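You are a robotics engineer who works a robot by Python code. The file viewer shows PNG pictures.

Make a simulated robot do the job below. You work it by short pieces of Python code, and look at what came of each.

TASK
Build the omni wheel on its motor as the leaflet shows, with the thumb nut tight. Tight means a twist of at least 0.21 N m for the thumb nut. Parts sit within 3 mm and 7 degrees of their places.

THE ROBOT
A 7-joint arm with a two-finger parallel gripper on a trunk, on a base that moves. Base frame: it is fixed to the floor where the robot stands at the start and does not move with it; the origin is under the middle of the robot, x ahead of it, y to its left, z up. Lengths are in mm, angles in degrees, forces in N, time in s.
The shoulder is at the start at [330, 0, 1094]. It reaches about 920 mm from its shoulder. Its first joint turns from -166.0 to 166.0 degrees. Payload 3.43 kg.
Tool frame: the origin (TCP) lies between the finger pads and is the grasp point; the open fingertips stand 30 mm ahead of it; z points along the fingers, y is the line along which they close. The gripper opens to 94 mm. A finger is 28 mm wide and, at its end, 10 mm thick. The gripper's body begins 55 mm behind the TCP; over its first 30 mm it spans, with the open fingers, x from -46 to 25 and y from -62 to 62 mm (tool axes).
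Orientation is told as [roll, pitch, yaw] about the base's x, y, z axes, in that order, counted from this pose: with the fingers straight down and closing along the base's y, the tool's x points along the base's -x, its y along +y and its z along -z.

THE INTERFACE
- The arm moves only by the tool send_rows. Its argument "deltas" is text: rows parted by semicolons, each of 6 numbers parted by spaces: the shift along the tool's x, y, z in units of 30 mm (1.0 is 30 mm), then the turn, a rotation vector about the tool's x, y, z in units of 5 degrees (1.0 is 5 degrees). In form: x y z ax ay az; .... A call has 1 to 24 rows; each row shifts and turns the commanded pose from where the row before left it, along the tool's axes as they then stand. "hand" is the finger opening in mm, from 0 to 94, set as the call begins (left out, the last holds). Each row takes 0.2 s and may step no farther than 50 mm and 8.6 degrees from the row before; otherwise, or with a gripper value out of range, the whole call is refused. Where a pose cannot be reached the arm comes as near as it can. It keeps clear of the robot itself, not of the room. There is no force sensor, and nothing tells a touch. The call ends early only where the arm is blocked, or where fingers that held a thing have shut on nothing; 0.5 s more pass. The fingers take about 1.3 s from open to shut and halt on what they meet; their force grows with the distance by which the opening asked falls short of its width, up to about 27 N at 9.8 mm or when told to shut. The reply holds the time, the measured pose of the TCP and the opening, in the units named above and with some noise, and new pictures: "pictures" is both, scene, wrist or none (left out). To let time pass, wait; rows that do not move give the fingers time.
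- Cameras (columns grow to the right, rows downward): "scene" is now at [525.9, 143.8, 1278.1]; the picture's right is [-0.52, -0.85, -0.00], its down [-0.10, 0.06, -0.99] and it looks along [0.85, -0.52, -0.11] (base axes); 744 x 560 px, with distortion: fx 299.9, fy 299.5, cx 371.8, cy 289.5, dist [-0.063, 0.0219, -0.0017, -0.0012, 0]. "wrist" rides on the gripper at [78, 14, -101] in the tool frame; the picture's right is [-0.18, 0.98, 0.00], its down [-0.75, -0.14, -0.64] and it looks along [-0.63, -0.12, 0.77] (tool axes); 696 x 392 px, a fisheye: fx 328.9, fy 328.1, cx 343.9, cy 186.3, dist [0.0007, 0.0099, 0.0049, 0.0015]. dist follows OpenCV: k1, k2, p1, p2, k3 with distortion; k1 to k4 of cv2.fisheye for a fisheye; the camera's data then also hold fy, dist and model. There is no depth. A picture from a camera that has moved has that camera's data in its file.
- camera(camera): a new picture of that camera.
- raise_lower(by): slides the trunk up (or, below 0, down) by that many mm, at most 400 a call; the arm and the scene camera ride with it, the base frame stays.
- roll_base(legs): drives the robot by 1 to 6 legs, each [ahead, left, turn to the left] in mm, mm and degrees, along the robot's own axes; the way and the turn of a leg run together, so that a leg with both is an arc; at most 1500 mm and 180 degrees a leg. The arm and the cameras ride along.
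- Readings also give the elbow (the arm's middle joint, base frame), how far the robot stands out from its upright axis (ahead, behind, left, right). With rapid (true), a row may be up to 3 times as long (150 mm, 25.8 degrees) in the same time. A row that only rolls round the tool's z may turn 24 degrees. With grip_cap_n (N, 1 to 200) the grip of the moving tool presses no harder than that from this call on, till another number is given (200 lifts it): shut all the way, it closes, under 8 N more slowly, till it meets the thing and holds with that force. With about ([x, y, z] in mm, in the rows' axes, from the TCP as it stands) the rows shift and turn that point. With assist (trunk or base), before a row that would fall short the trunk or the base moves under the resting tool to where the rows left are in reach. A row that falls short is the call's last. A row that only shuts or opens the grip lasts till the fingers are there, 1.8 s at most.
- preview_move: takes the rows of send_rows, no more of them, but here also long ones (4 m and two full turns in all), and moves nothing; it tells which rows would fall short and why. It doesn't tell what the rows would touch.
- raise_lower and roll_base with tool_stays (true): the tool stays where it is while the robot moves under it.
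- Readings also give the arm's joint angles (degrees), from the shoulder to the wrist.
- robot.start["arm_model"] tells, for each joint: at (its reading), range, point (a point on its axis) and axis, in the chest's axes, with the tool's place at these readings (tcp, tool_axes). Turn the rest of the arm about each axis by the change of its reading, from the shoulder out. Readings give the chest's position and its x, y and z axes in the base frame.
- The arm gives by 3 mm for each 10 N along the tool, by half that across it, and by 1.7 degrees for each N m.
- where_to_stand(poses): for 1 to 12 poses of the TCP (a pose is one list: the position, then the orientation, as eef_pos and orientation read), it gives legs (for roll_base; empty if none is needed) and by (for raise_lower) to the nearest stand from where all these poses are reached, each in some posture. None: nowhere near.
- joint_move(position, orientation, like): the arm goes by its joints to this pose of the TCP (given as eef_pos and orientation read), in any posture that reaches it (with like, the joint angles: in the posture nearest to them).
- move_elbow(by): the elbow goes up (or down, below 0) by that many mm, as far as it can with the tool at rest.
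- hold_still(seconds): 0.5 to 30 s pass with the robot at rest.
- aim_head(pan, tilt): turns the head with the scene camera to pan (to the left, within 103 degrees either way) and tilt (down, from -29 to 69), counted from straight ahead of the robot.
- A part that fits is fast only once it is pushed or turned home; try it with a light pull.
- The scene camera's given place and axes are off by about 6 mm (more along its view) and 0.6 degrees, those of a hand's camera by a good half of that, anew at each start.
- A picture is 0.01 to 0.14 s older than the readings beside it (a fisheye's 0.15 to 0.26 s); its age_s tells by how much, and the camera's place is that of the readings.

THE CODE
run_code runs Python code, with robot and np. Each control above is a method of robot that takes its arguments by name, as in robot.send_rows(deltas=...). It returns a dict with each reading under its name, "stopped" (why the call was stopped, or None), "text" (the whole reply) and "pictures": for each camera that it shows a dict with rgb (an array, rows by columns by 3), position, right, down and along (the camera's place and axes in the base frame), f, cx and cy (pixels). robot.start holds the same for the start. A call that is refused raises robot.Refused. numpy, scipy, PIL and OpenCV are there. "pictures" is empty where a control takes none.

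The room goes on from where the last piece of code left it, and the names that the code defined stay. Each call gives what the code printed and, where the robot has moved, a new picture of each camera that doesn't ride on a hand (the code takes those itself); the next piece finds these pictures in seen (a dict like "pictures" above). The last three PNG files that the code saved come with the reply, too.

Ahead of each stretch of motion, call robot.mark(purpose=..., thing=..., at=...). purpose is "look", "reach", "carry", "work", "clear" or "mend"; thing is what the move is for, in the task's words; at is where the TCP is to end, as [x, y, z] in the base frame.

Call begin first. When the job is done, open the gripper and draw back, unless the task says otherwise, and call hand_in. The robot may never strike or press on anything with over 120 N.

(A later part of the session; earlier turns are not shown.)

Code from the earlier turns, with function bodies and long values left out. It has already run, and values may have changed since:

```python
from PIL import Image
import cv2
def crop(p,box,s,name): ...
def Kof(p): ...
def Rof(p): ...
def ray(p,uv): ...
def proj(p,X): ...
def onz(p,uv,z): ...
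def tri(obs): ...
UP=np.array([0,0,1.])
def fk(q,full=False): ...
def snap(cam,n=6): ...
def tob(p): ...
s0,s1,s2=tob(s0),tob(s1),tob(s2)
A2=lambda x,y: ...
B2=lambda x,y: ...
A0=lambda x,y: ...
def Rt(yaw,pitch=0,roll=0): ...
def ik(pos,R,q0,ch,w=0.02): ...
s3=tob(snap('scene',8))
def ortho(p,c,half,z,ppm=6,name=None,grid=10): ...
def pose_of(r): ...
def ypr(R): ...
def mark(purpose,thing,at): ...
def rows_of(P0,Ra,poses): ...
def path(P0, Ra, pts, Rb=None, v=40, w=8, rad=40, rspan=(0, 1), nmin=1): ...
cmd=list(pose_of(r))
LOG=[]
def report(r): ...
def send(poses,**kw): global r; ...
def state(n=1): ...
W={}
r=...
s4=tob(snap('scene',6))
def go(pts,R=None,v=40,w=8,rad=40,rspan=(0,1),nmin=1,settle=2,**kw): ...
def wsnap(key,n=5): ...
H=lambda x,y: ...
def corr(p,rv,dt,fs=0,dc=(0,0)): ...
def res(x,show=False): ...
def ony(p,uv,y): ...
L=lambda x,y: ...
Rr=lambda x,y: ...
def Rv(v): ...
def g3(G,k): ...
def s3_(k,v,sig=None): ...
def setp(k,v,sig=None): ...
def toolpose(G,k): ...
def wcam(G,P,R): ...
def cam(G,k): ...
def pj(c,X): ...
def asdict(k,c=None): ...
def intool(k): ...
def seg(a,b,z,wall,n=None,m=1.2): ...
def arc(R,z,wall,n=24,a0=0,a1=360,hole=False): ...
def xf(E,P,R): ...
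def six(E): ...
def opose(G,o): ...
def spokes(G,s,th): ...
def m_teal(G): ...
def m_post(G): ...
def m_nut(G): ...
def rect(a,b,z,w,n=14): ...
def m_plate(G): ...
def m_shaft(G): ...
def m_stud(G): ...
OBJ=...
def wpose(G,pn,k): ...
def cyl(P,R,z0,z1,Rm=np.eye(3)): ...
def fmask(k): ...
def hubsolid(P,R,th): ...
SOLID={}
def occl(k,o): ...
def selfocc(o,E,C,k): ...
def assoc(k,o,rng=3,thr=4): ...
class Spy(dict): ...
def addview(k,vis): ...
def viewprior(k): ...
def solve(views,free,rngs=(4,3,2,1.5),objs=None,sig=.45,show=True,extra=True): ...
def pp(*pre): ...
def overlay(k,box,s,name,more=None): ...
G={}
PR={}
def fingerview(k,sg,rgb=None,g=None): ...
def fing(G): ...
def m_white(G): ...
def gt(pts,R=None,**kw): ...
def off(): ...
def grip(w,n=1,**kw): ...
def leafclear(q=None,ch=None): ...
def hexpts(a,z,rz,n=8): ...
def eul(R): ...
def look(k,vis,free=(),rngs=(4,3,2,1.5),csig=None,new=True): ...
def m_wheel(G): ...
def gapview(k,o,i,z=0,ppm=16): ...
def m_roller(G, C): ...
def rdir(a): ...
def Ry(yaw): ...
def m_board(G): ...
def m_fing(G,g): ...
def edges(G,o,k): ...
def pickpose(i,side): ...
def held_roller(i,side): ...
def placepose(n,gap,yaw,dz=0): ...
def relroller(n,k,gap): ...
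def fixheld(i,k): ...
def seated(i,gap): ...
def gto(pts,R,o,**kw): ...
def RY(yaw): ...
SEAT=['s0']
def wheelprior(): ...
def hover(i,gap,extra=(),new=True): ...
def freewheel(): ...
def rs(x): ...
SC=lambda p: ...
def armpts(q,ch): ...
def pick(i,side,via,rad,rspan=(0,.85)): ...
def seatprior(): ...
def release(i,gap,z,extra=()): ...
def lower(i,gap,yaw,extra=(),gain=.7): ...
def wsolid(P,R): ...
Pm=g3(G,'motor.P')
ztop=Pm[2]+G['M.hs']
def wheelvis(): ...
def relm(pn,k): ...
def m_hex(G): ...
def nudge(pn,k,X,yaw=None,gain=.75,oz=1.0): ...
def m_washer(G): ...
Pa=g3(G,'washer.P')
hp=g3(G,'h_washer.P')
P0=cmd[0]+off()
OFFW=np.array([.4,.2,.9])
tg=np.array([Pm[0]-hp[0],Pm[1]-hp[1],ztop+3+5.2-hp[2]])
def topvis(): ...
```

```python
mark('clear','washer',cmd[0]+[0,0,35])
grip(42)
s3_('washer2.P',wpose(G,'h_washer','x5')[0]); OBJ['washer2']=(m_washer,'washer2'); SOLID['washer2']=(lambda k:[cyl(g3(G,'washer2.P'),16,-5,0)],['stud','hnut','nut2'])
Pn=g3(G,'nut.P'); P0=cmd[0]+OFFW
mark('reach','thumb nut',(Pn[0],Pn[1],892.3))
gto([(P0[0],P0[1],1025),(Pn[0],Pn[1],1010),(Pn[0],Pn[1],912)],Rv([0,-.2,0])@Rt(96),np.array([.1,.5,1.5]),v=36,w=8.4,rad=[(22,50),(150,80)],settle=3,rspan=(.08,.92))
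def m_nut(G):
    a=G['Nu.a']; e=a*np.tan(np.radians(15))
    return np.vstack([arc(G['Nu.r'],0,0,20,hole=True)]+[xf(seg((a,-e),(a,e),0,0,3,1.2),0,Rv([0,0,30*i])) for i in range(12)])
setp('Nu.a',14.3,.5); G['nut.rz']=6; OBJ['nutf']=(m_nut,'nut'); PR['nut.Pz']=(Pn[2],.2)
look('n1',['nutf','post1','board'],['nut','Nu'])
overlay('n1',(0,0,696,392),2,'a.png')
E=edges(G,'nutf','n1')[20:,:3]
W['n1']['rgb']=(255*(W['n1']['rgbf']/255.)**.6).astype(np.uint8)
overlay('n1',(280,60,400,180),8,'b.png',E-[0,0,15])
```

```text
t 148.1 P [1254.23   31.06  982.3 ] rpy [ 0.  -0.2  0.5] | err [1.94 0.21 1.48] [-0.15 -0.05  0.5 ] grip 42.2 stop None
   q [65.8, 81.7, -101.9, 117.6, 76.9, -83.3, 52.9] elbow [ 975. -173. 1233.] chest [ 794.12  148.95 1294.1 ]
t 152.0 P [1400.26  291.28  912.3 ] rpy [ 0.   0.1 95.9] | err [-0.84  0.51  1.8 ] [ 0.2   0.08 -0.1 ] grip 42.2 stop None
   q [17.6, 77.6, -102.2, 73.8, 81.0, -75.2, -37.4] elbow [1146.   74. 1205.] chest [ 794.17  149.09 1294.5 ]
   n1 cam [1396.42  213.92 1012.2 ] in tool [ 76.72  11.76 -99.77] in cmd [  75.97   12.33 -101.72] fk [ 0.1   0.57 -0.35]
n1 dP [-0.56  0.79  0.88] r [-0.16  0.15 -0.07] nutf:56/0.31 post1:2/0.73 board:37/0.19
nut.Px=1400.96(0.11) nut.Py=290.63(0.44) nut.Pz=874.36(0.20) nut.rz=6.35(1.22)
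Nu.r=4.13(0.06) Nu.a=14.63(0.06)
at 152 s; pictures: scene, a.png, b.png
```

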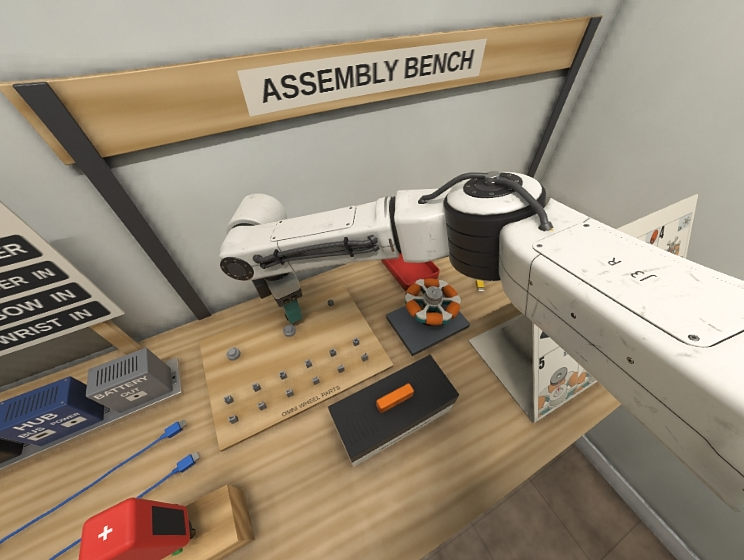

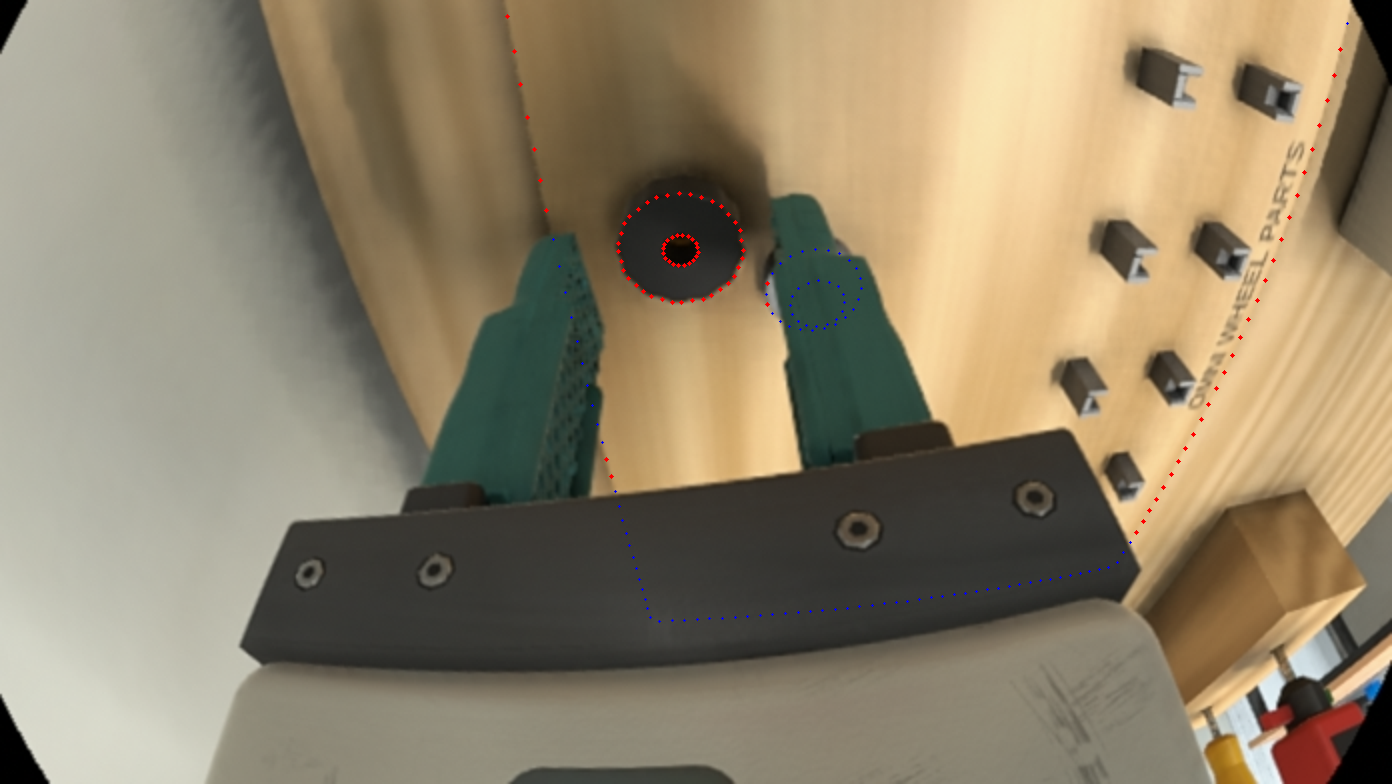

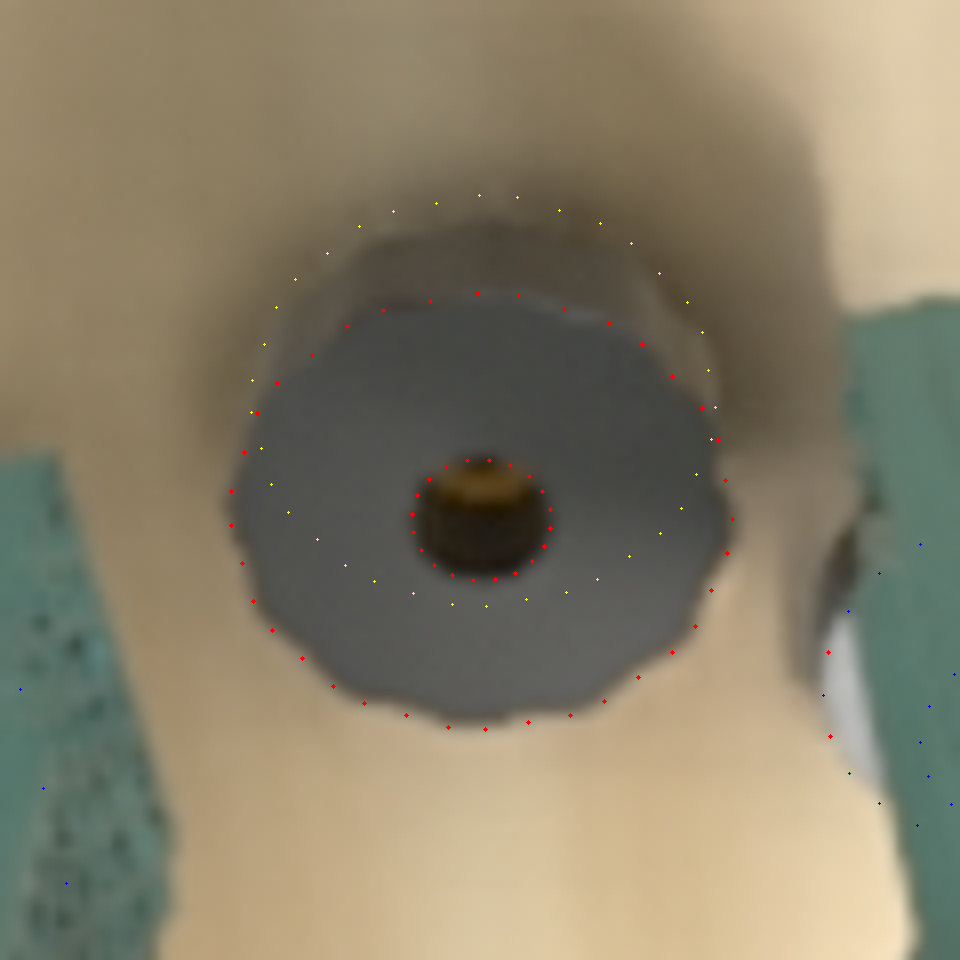

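```python
print('back edge',onz(asdict('n1'),[H(262,5),H(425,440)],853.3))
Pn=np.array([1401.1,290.9,874.4])
o=np.array([-.3,.6,1.2])
gto([(Pn[0],Pn[1],906),(Pn[0],Pn[1],894)],Rv([.1,-.2,0])@Rt(126),o,v=6,w=8,rad=2,rspan=(0,.35),settle=1)
grip(0)
OBJ['hnut']=(m_nut,'h_nut'); s3_('h_nut.P',[0,0,-19.6]); setp('h_nut.rx',0,.5); setp('h_nut.ry',0,.5); setp('h_nut.rz',0,5)
SOLID['hnut']=(lambda k:[cyl(wpose(G,'h_nut',k)[0],15,-11,0)],['stud'])
look('n2',['hnut','post1','board'],['h_nut'])
setp('h_nut.Pz',874.4-G['n2.Pz'],.15); solve(['n2'],lambda a:a.startswith('h_nut'),rngs=(2,1.5)); pp('h_nut')
print(wpose(G,'h_nut','n2')[0]-Pn, g3(G,'n2.P'))
W['n2']['rgb']=(255*(W['n2']['rgbf']/255.)**.6).astype(np.uint8)
overlay('n2',(240,60,460,240),5,'a.png')
s5=SC(snap('scene',6))
print('leaf',tri([(SC(s0),(510.5,319.5)),(SC(s2),(620,108.5)),(SC(s3),(532,265.5))]))
s4c=SC(s4); P4=W['m1b']['position']; u=rdir(169.5)
def onplane(p,uv,P,nrm):
    d=ray(p,uv).reshape(-1,3); return p['position']+d*(((P-p['position'])@nrm)/(d@nrm))[:,None]
crop(s3,(512,245,552,285),12,'b.png')
```

```text
back edge [[1502.33  214.6   853.3 ]
 [1501.5   369.64  853.3 ]]
t 154.9 P [1401.22  290.54  893.5 ] rpy [ -0.3  -0.1 126.4] | err [-0.18  0.24  0.7 ] [-0.08 -0.14  0.4 ] grip 42.2 stop None
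   q [17.1, 76.8, -104.0, 72.3, 81.2, -72.6, -68.3] elbow [1150.   78. 1200.] chest [ 794.17  149.09 1294.3 ]
t 155.9 P [1401.71  290.46  894.  ] rpy [ -0.3  -0.1 126.4] | err [0.31 0.16 1.2 ] [-0.08 -0.14  0.4 ] grip 28.4 stop None
   q [17.0, 76.9, -103.9, 72.2, 81.3, -72.7, -68.4] elbow [1148.   77. 1199.] chest [ 794.17  149.09 1294.4 ]
   n2 cam [1435.44  218.93  993.6 ] in tool [ 77.42  14.78 -99.81] in cmd [  77.82   14.02 -100.8 ] fk [-0.98  1.47  1.25]
n2 dP [-1.14  1.05  1.15] r [0.16 0.01 0.41] hnut:37/0.31 post1:10/0.59 board:38/0.22
h_nut.Px=-0.10(0.45) h_nut.Py=0.02(0.11) h_nut.Pz=-20.85(0.72) h_nut.rx=0.07(0.45) h_nut.ry=0.12(0.48) h_nut.rz=-0.61(1.59)
n2 dP [-1.14  1.05  1.15] r [0.16 0.01 0.41] hnut:38/0.27 post1:10/0.53 board:38/0.21
h_nut.Px=-0.91(0.11) h_nut.Py=0.17(0.07) h_nut.Pz=-19.59(0.15) h_nut.rx=0.14(0.44) h_nut.ry=0.49(0.36) h_nut.rz=-0.64(1.54)
[-0.36 -0.29 -0.04] [1400.26  291.35  893.95]
leaf (array([1133.29,  -21.53, 1115.96]), [array([-0.2,  0.1]), array([-0. ,  0.4]), array([ 0.4, -0.3])])
at 156 s; pictures: scene, a.png, b.png
```

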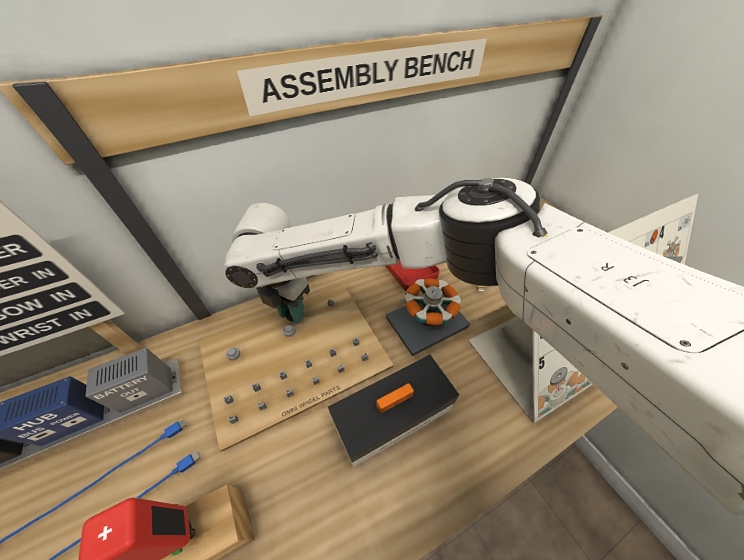

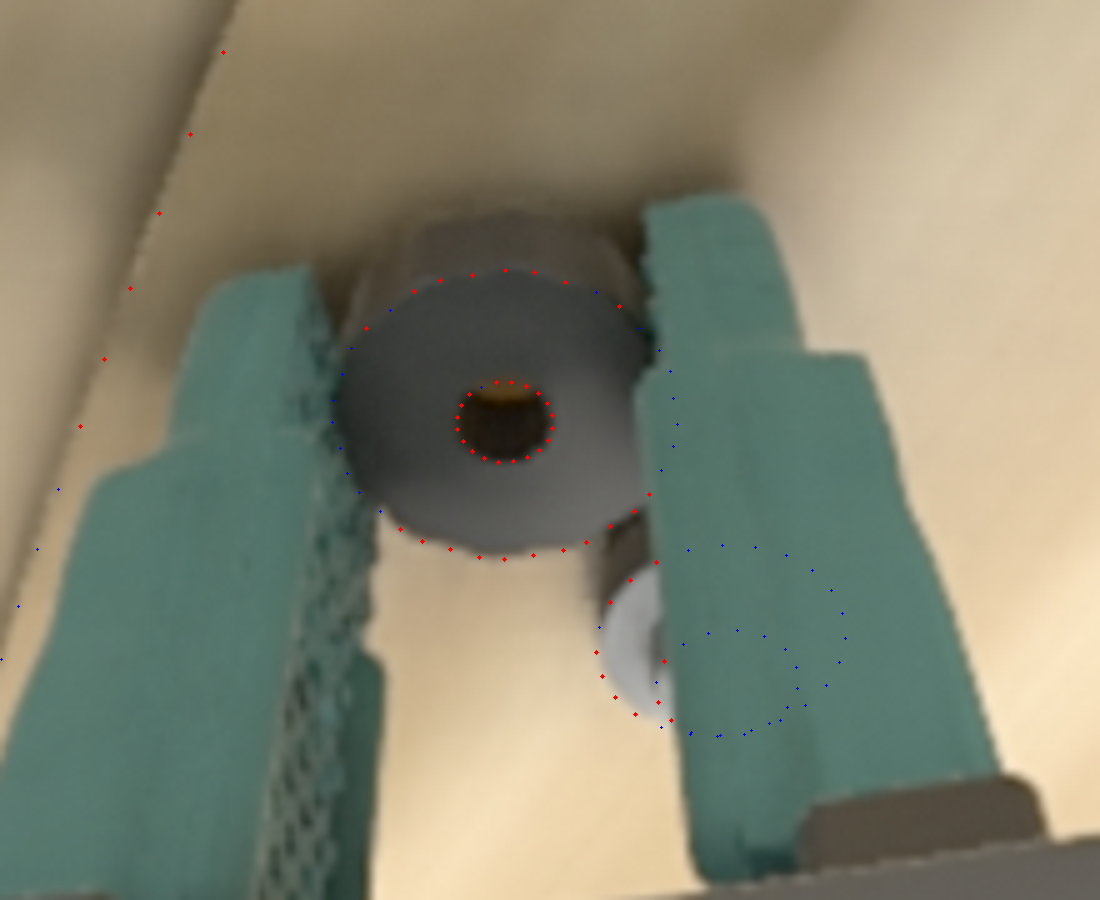

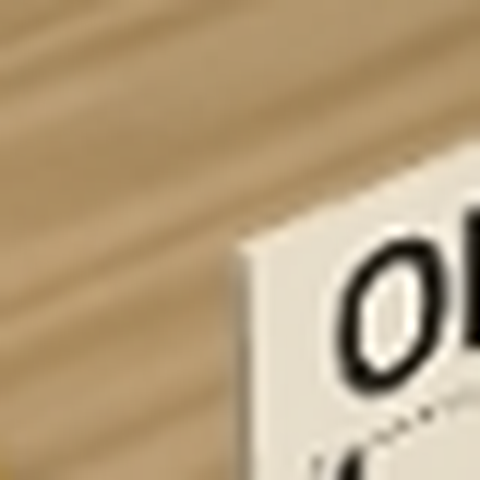

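```python
hp=g3(G,'h_nut.P'); P0=cmd[0]+off(); OFFW=np.array([0,.2,1.1]); Y0=216
tg=np.array([Pm[0],Pm[1],ztop+3+15.1])-Rv([0,0,Y0])@hp
mark('carry','thumb nut',tg-[0,0,6])
gto([(P0[0],P0[1],1028),(tg[0],tg[1],1032),tg],Rv([.15,-.1,0])@Rt(Y0),OFFW,v=36,w=8.4,rad=[(115,120),(50,16)],settle=3,rspan=(.12,.95))
def nutvis(): return ['hnut','top','washer2']+SEAT+['plate']
SOLID['washer2']=(SOLID['washer2'][0],SOLID['washer2'][1]+['hnut'])
look('n3',nutvis(),['h_nut'])
relm('h_nut','n3')
overlay('n3',(200,0,480,240),4,'a.png',edges(G,'stud','n3')[:,:3])
s6=SC(snap('scene',6)); Pt_,Rt_=toolpose(G,'n3'); uc=Rt_@np.array([75.7,15,0]); uc/=np.linalg.norm(uc)
def planeview(p,P,u,r0,r1,z0,z1,ppm=6):
    rr,zz=np.meshgrid(np.arange(r0,r1,1/ppm),np.arange(z1,z0,-1/ppm)); X=P+rr.reshape(-1,1)*u+zz.reshape(-1,1)*UP
    uv=proj(p,X).reshape(*rr.shape,2).astype(np.float32); im=cv2.remap(p['rgb'],uv[...,0],uv[...,1],cv2.INTER_CUBIC)
    for g in range(r0,r1,10): im[::4,int((g-r0)*ppm)]=(255,0,0); cv2.putText(im,str(g),(int((g-r0)*ppm),12),0,.4,(0,0,255))
    for g in range(z0+10,z1,10): im[int((z1-g)*ppm),::4]=(255,0,0); cv2.putText(im,str(g),(0,int((z1-g)*ppm)),0,.4,(0,0,255))
    return im
Image.fromarray(planeview(s6,Pt_,uc,0,160,50,200)).save('b.png')
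```

```text
t 159.6 P [1253.62   30.51 1007.1 ] rpy [  -0.1    0.2 -144. ] | err [ 1.08 -0.25 -0.32] [-0.04  0.03  0.  ] grip 28.4 stop None
   q [64.8, 91.6, -104.5, 119.0, 84.2, -76.3, -161.5] elbow [ 985. -172. 1290.] chest [ 794.6   149.77 1291.2 ]
   n3 cam [1324.57   64.27 1108.8 ] in tool [  77.6    14.21 -101.45] in cmd [  78.27   15.12 -101.16] fk [0.23 1.15 0.28]
n3 dP [-0.05 -0.16 -0.07] r [-0.03 -0.02  0.05] hnut:40/0.35 top:41/0.33 washer2:21/0.35 s0:34/0.51 s1:13/0.46 s2:15/1.18 s3:36/0.52 s4:3/0.52 s5:24/0.79 plate:25/0.41
h_nut.Px=-0.94(0.11) h_nut.Py=0.13(0.07) h_nut.Pz=-19.58(0.15) h_nut.rx=-0.01(0.45) h_nut.ry=0.35(0.35) h_nut.rz=-1.73(1.53)
   rel motor [ -0.01  -0.27 121.9 ] z 987.78 [  -0.05    0.52 -145.68] leaf 121.0
at 160 s; pictures: scene, a.png, b.png
```

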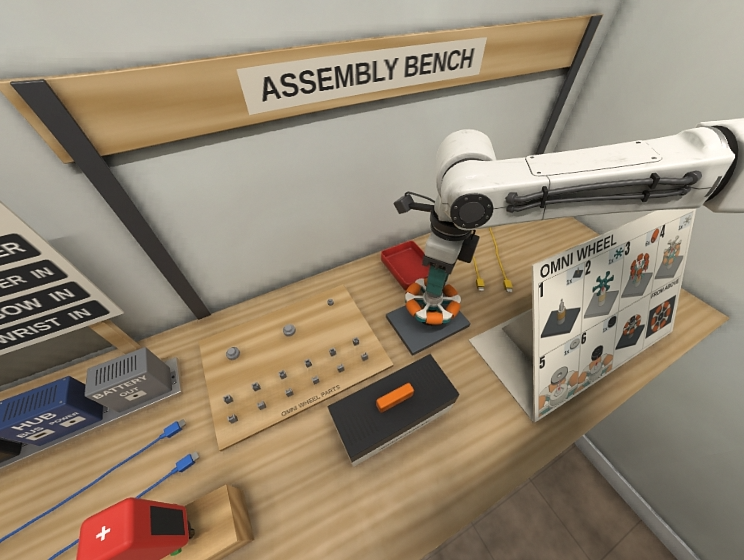

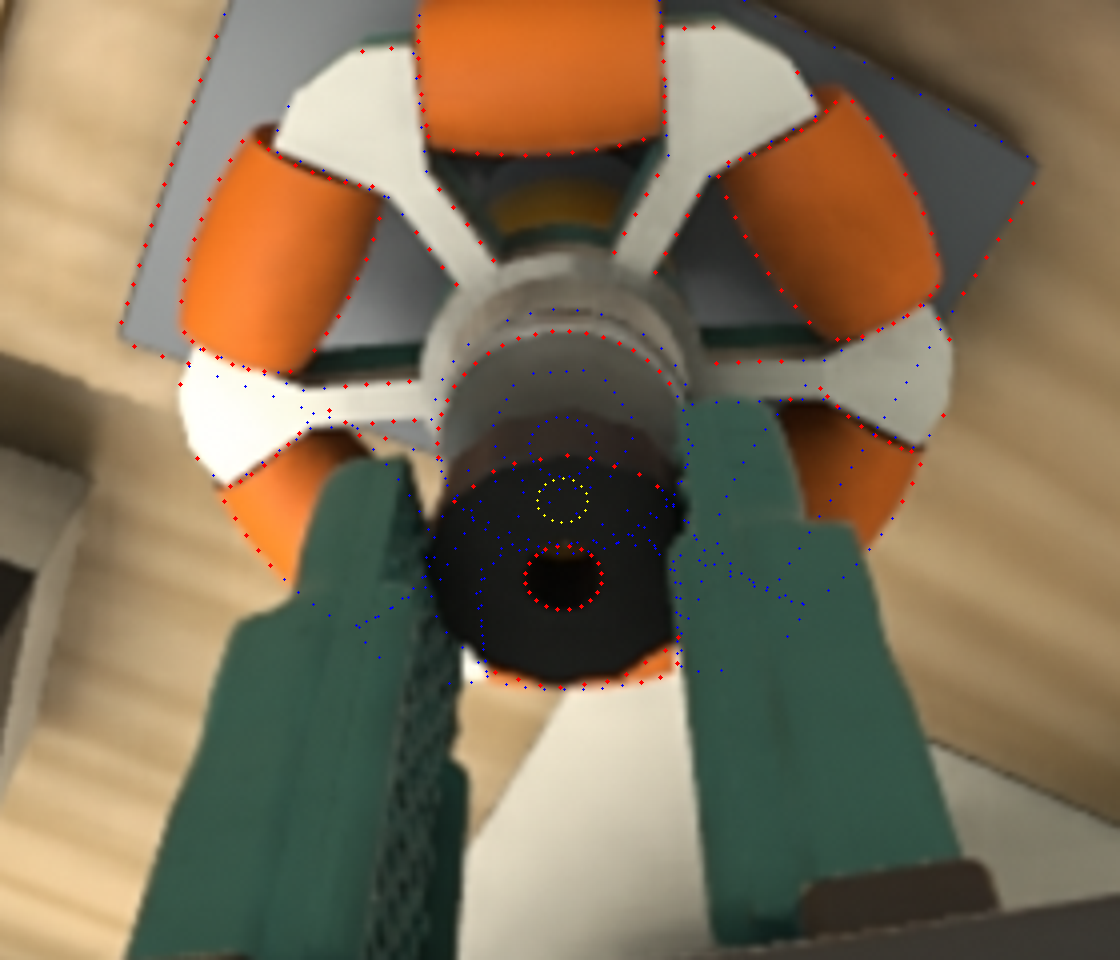

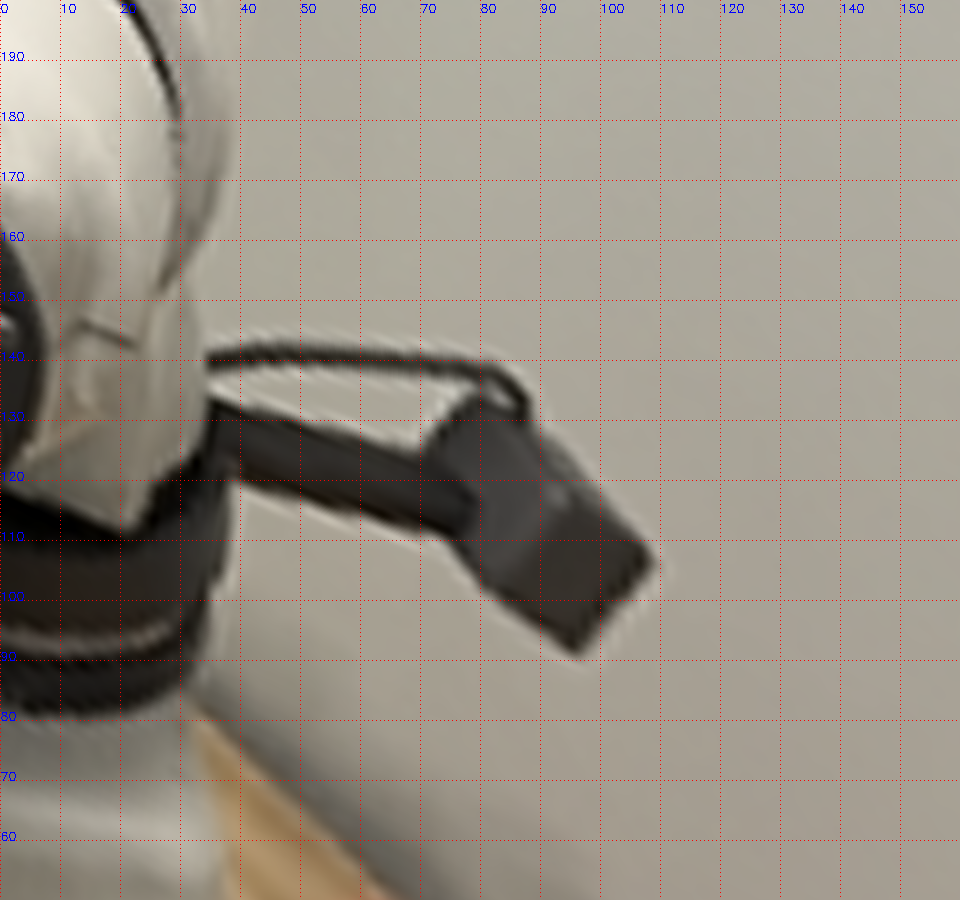

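```python
go(cmd[0]+[0,.15,-6],v=3,settle=3)
def nlook(k,free=('h_nut',)):
    look(k,nutvis()+['board','post1'],list(free),csig=4); relm('h_nut',k)
nlook('n4')
overlay('n4',(200,0,480,240),4,'a.png',edges(G,'stud','n4')[:,:3])
```

```text
t 161.1 P [1253.28   31.35 1001.4 ] rpy [  -0.1    0.2 -144. ] | err [ 0.75  0.44 -0.02] [-0.04  0.03  0.  ] grip 28.4 stop None
   q [64.8, 91.0, -105.0, 118.8, 83.5, -76.1, -161.4] elbow [ 984. -170. 1291.] chest [ 794.6   149.77 1291.2 ]
   n4 cam [1323.65   63.67 1104.3 ] in tool [  76.28   15.04 -102.66] in cmd [  77.09   15.18 -102.67] fk [0.31 0.07 0.36]
n4 dP [-0.46  0.11  0.24] r [-0.02 -0.07 -0.05] hnut:39/0.42 top:41/0.39 washer2:18/0.28 s0:35/0.61 s1:13/0.61 s2:12/0.97 s3:35/0.49 s4:14/0.36 s5:25/0.37 plate:25/0.38 board:22/0.14
h_nut.Px=-1.01(0.11) h_nut.Py=0.12(0.07) h_nut.Pz=-19.59(0.15) h_nut.rx=-0.06(0.45) h_nut.ry=0.53(0.36) h_nut.rz=-0.91(1.63)
   rel motor [ -0.35   0.19 116.2 ] z 982.07 [  -0.07    0.74 -144.96] leaf 116.0
at 161 s; pictures: scene, a.png
```

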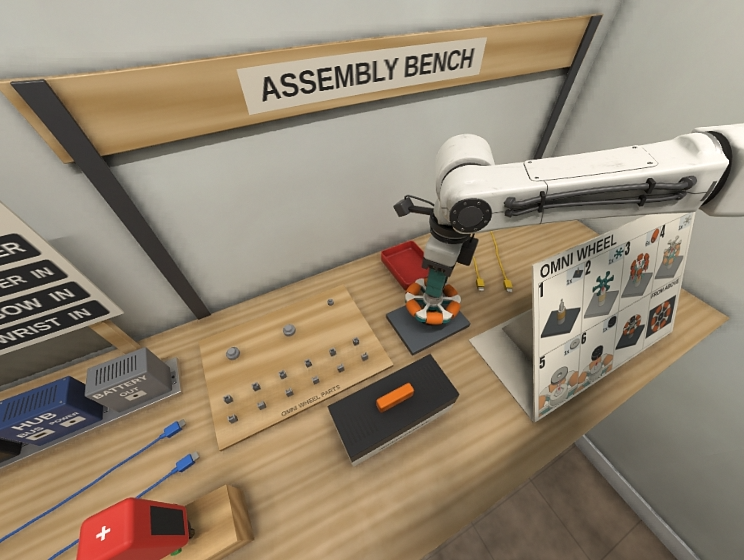

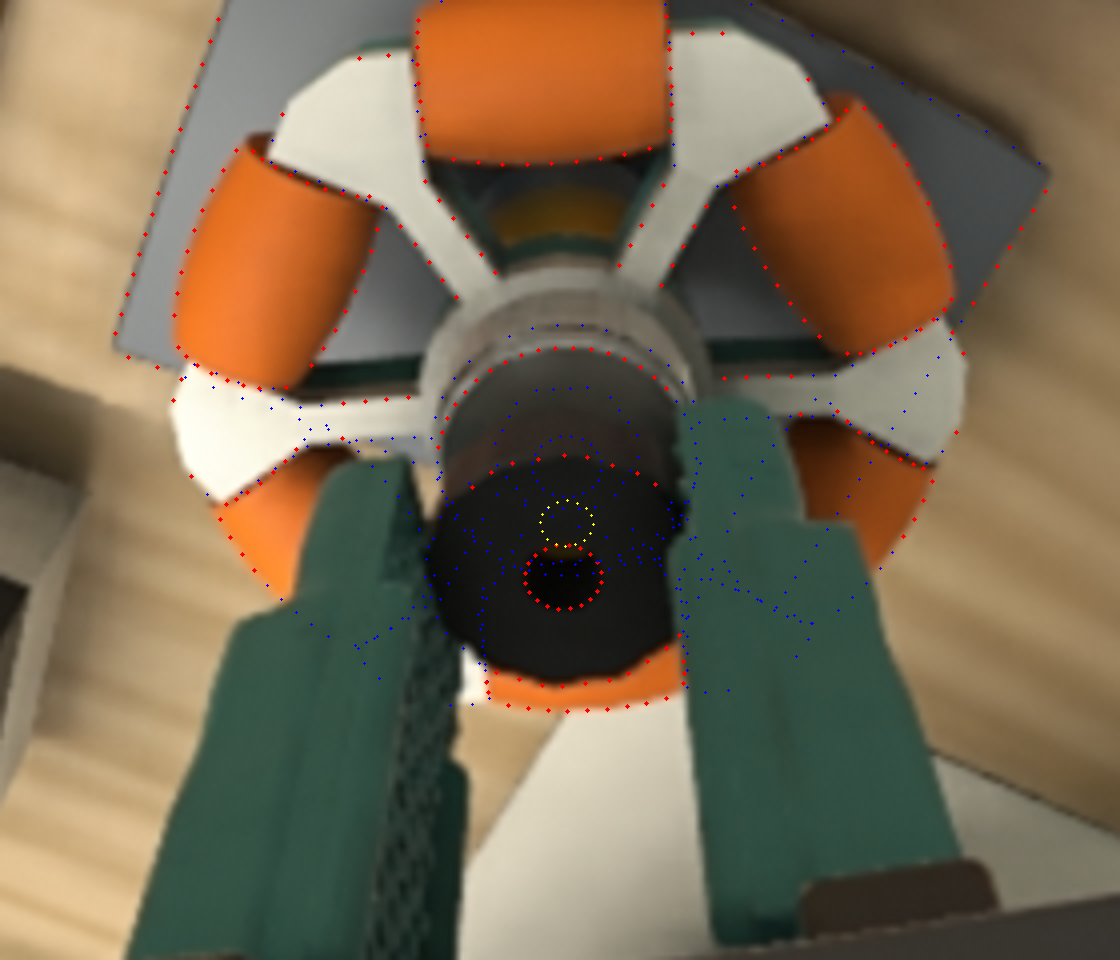

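```python
go(cmd[0]+[.1,0,-5],v=3,settle=3)
nlook('n5')
overlay('n5',(200,0,480,240),4,'a.png',edges(G,'stud','n5')[:,:3])
```

```text
t 162.2 P [1252.63   30.44  996.3 ] rpy [  -0.1    0.2 -143.9] | err [-0.   -0.47 -0.12] [-0.04  0.03  0.1 ] grip 28.4 stop None
   q [64.6, 90.6, -105.5, 118.5, 82.9, -75.8, -161.4] elbow [ 985. -169. 1284.] chest [ 794.68  149.82 1291.2 ]
   n5 cam [1324.72   63.56 1097.5 ] in tool [  78.11   15.54 -100.96] in cmd [  77.81   15.85 -100.87] fk [1.88 1.43 0.75]
n5 dP [-0.05  0.17  0.1 ] r [-0.04 -0.01 -0.01] hnut:38/0.37 top:37/0.38 washer2:16/0.24 s0:36/0.46 s1:12/0.76 s2:11/1.42 s3:35/0.57 s4:16/0.29 s5:26/0.36 plate:23/0.28 board:22/0.14
h_nut.Px=-1.11(0.11) h_nut.Py=0.09(0.08) h_nut.Pz=-19.59(0.15) h_nut.rx=-0.02(0.45) h_nut.ry=0.47(0.35) h_nut.rz=-0.83(1.54)
   rel motor [  0.2    0.34 111.06] z 976.93 [  -0.05    0.63 -144.85] leaf 112.0
at 162 s; pictures: scene, a.png
```

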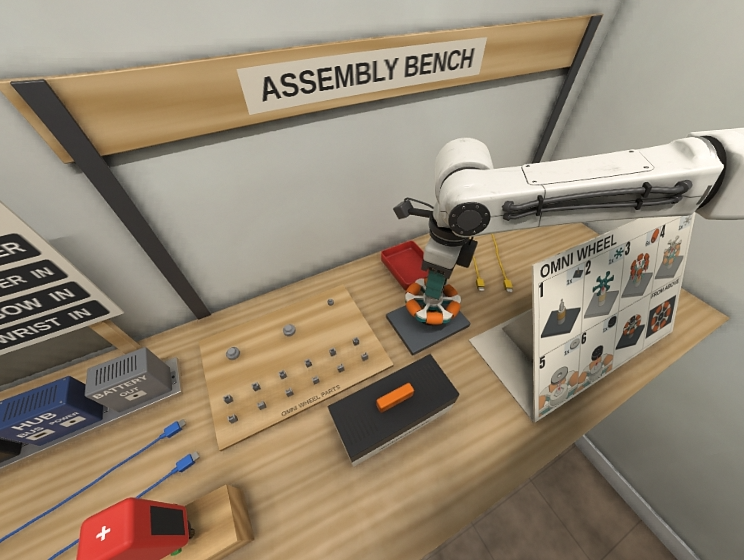

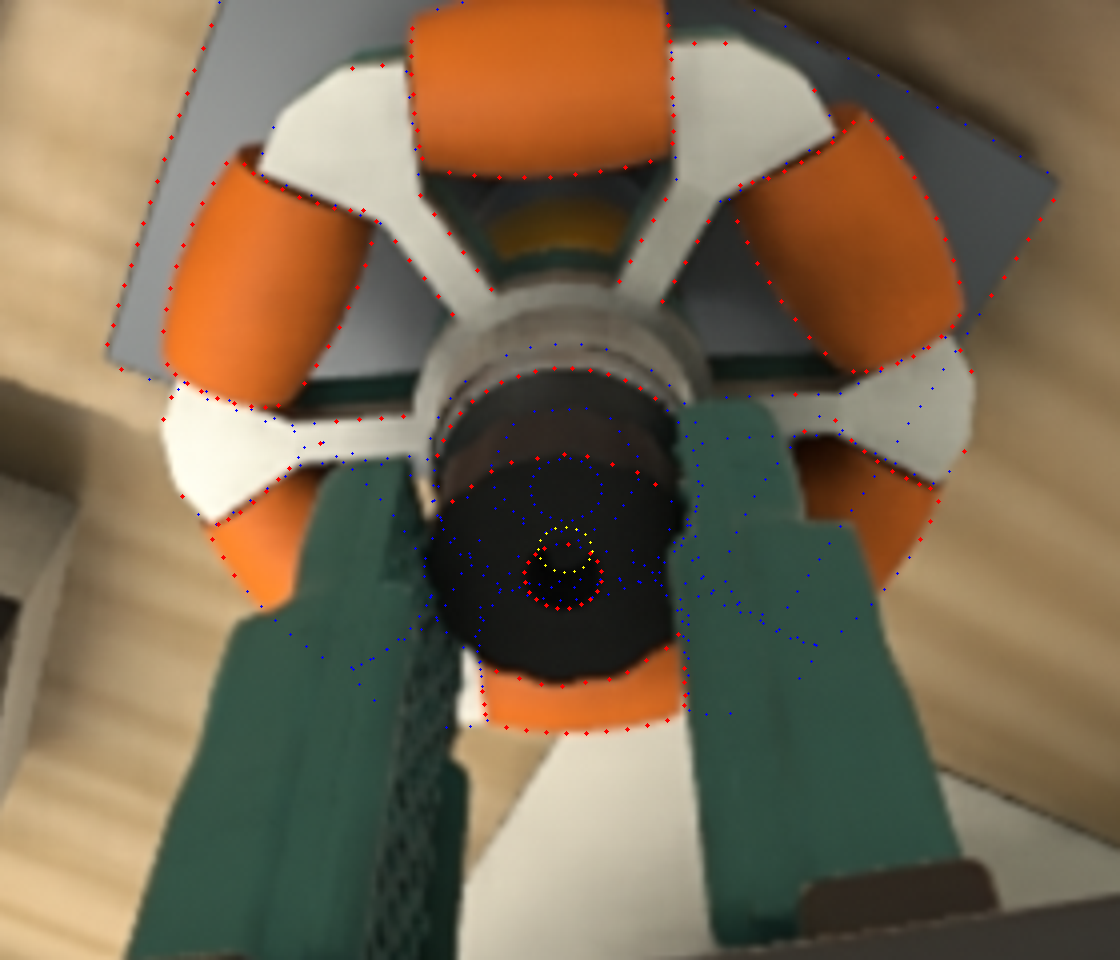

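```python
go(cmd[0]+[-.05,-.1,-4.5],v=2.5,settle=3)
nlook('n6')
W['n6']['rgb']=(255*(W['n6']['rgbf']/255.)**.7).astype(np.uint8)
overlay('n6',(200,0,480,240),4,'a.png',edges(G,'stud','n6')[:,:3])
```

```text
t 163.3 P [1252.72   30.49  996.3 ] rpy [  -0.1    0.2 -143.9] | err [ 0.14 -0.32  4.38] [-0.04  0.03  0.1 ] grip 28.4 stop None
   q [64.6, 90.5, -105.5, 118.4, 82.9, -75.9, -161.5] elbow [ 986. -168. 1282.] chest [ 794.24  149.81 1291.4 ]
   n6 cam [1324.81   63.61 1097.5 ] in tool [  78.11   15.54 -100.96] in cmd [  78.02   15.8  -105.36] fk [1.32 0.98 0.39]
n6 dP [0.01 0.26 4.57] r [-0.06 -0.   -0.01] hnut:39/0.44 top:37/0.34 washer2:16/0.29 s0:36/0.50 s1:12/0.82 s2:10/1.12 s3:35/0.51 s4:16/0.26 s5:26/0.29 plate:23/0.29 board:22/0.11
h_nut.Px=-1.12(0.11) h_nut.Py=0.12(0.08) h_nut.Pz=-19.59(0.15) h_nut.rx=-0.05(0.45) h_nut.ry=0.43(0.35) h_nut.rz=-1.33(1.54)
   rel motor [  0.23   0.3  111.04] z 976.91 [  -0.08    0.56 -145.34] leaf 111.0
at 163 s; pictures: scene, a.png
```

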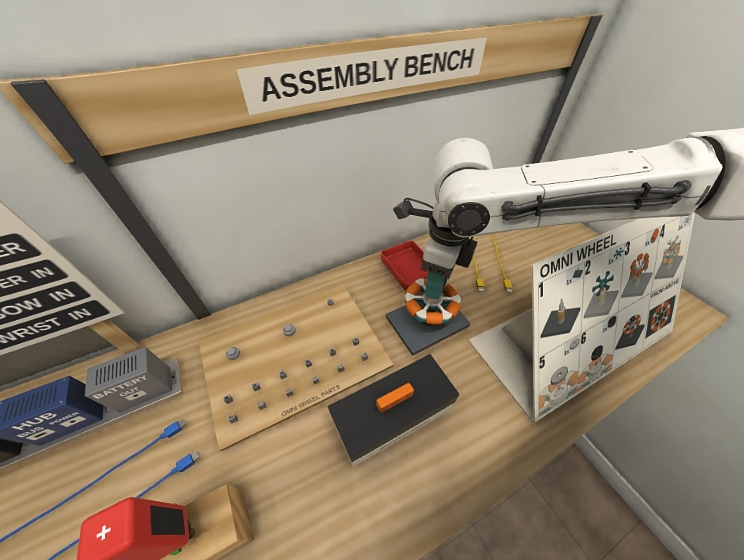

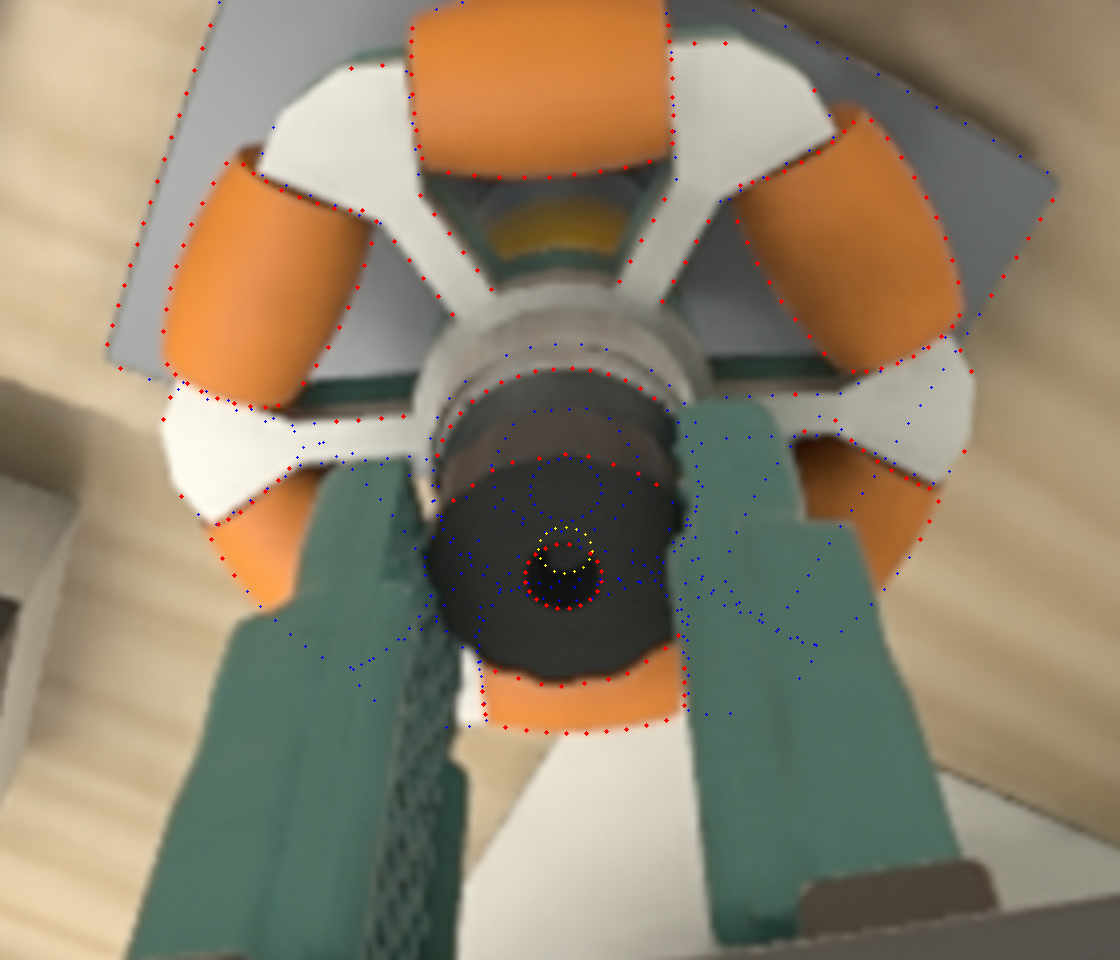

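```python
YAW=[216.]
def roll(deg,about=(0,0),step=20,pre=None,settle=3,**kw):
    # deg>0: clockwise seen from above (tightening)
    global r
    n=1
    while True:
        wt=np.minimum(1,np.minimum(np.arange(n)+.8,n-np.arange(n)-.3)/2.2); st=deg*wt/wt.sum()
        if np.abs(st).max()<=step: break
        n+=1
    rows=([(pre,np.sign(deg)*3.)] if pre else [])
    if pre: st*=(abs(deg)-3)/abs(deg)
    rows+=[(0,s_) for s_ in st]+[(0,0)]*settle
    a=np.array([about[0],about[1],0.])
    if np.abs(a).max()>0: kw['about']=a.tolist()
    r=robot.send_rows(deltas='; '.join('0 0 %.5f 0 0 %.5f'%(z/30,s_/5) for z,s_ in rows),**kw)
    Rn=cmd[1]@Rv([0,0,deg]); cmd[0]=cmd[0]+cmd[1]@(a+[0,0,pre or 0])-Rn@a; cmd[1]=Rn; YAW[0]-=deg
    LOG.append((r,cmd[0].copy(),cmd[1].copy())); report(r)
    if r['stopped']: print(r['text']); raise RuntimeError('stopped')
mark('work','thumb nut',cmd[0]+[0,0,3])
roll(126,about=(1.0,.1),step=16,pre=-2.2)
def nlook(k,free=('h_nut','top')):
    for a in 'xyz': PR['top.P'+a]=(TOP0['top.P'+a],.15)
    PR['h_nut.rz']=(G['h_nut.rz'],8)
    look(k,nutvis()+['board','post1'],list(free),csig=4); relm('h_nut',k)
    W[k]['rgb']=(255*(W[k]['rgbf']/255.)**.7).astype(np.uint8)
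    overlay(k,(200,0,480,240),4,'a.png',edges(G,'stud',k)[:,:3])
TOP0=dict(G)
nlook('n7')
```

```text
t 166.2 P [1253.9    31.68  996.3 ] rpy [-0.1  0.1 90.3] | err [ 0.35 -0.63  2.17] [0.   0.25 0.3 ] grip 28.4 stop None
   q [65.6, 83.8, -101.0, 118.2, 79.2, -83.4, -36.6] elbow [ 978. -172. 1246.] chest [ 794.12  148.95 1292.1 ]
   n7 cam [1240.69  -46.36 1098.1 ] in tool [  78.14   13.44 -101.69] in cmd [  78.4    12.68 -104.2 ] fk [ 0.2   0.29 -1.22]
n7 dP [-0.11 -0.21  2.09] r [-0.25  0.03  0.35] hnut:40/0.60 top:43/0.23 washer2:16/0.60 s0:11/0.70 s1:28/0.55 s2:17/0.33 s3:36/0.42 s4:36/0.36 s5:8/1.15 plate:7/0.25 board:5/0.16
h_nut.Px=-1.26(0.11) h_nut.Py=0.17(0.08) h_nut.Pz=-19.56(0.15) h_nut.rx=-0.06(0.45) h_nut.ry=0.10(0.37) h_nut.rz=-1.67(1.73)
top.Px=1253.55(0.08) top.Py=31.36(0.08) top.Pz=939.06(0.13) top.rz=-1.01(0.15) top.rx=0.04(0.25) top.ry=0.12(0.32)
   rel motor [ -0.07  -0.55 110.79] z 976.66 [-0.14  0.19 88.69] leaf 98.0
at 166 s; pictures: scene, a.png
```

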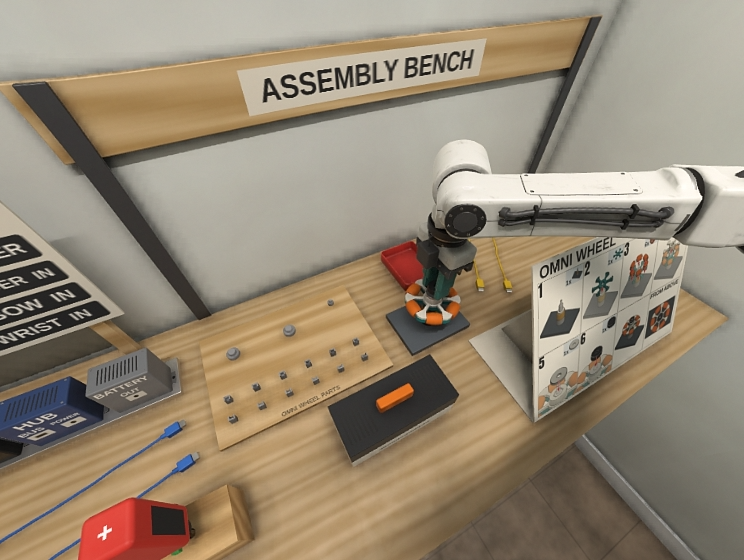

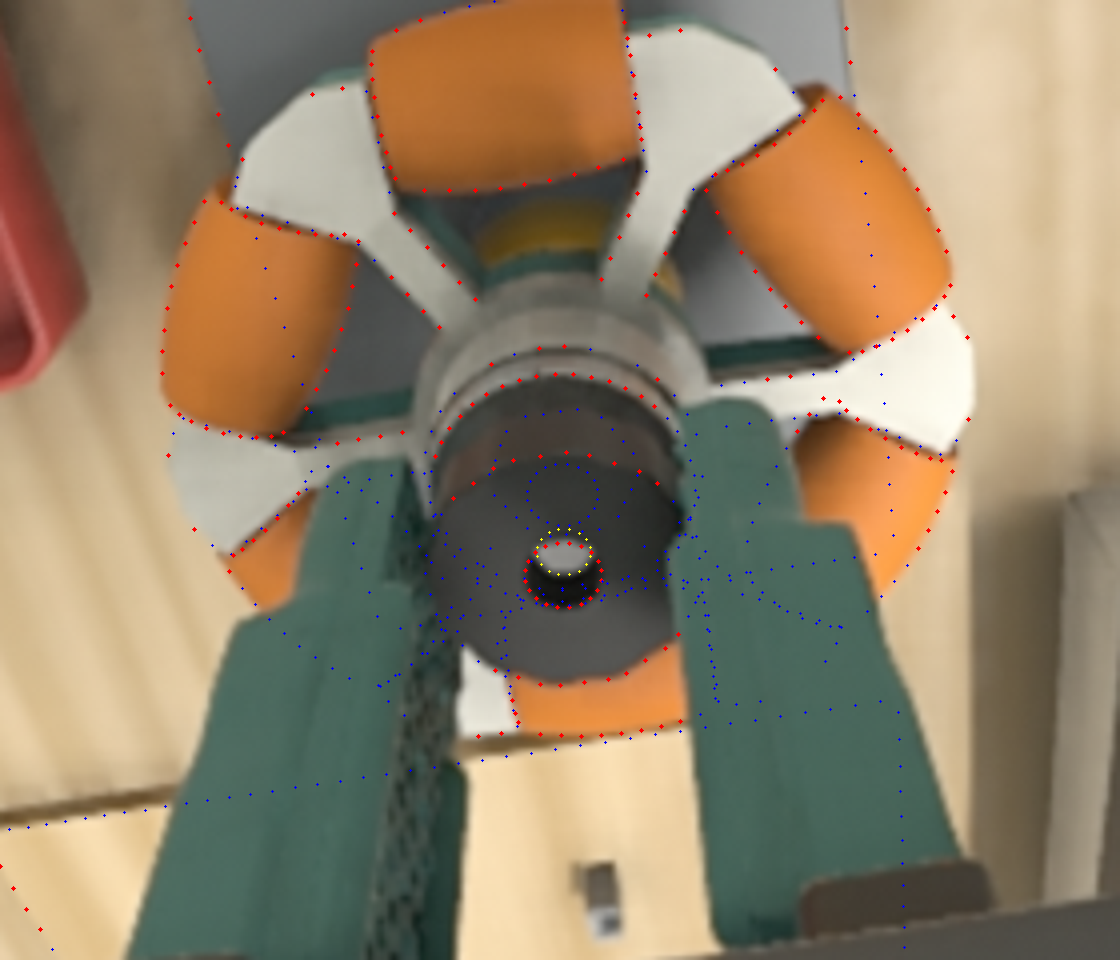

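```python
roll(200,about=(.9,.1),step=18)
nlook('n8')
```

```text
t 169.5 P [1253.91   31.45  995.8 ] rpy [  -0.1   -0.1 -110. ] | err [0.86 0.85 1.68] [-0.14 -0.28 -0.  ] grip 28.4 stop None
   q [66.3, 65.5, -88.0, 117.5, 68.9, -102.7, 158.3] elbow [ 965. -145. 1139.] chest [ 793.58  149.12 1293.8 ]
   n8 cam [1294.78   98.15 1096.7 ] in tool [  76.48   15.42 -101.06] in cmd [  78.06   16.19 -102.33] fk [-0.97 -0.42 -0.55]
n8 dP [-0.08  0.21  1.17] r [-0.2   0.17 -0.07] hnut:36/0.46 top:39/0.17 washer2:15/0.38 s0:34/0.66 s1:5/0.39 s2:29/0.48 s3:25/0.44 s4:4/0.22 s5:35/0.29 plate:14/0.30
h_nut.Px=-1.26(0.11) h_nut.Py=0.09(0.08) h_nut.Pz=-19.56(0.15) h_nut.rx=0.07(0.45) h_nut.ry=0.04(0.36) h_nut.rz=-3.84(1.78)
top.Px=1253.54(0.08) top.Py=31.58(0.08) top.Pz=939.11(0.13) top.rz=-0.99(0.15) top.rx=-0.06(0.29) top.ry=-0.17(0.31)
   rel motor [  0.09   0.59 109.86] z 975.74 [   0.02   -0.04 -113.91] leaf 57.0
at 170 s; pictures: scene, a.png
```

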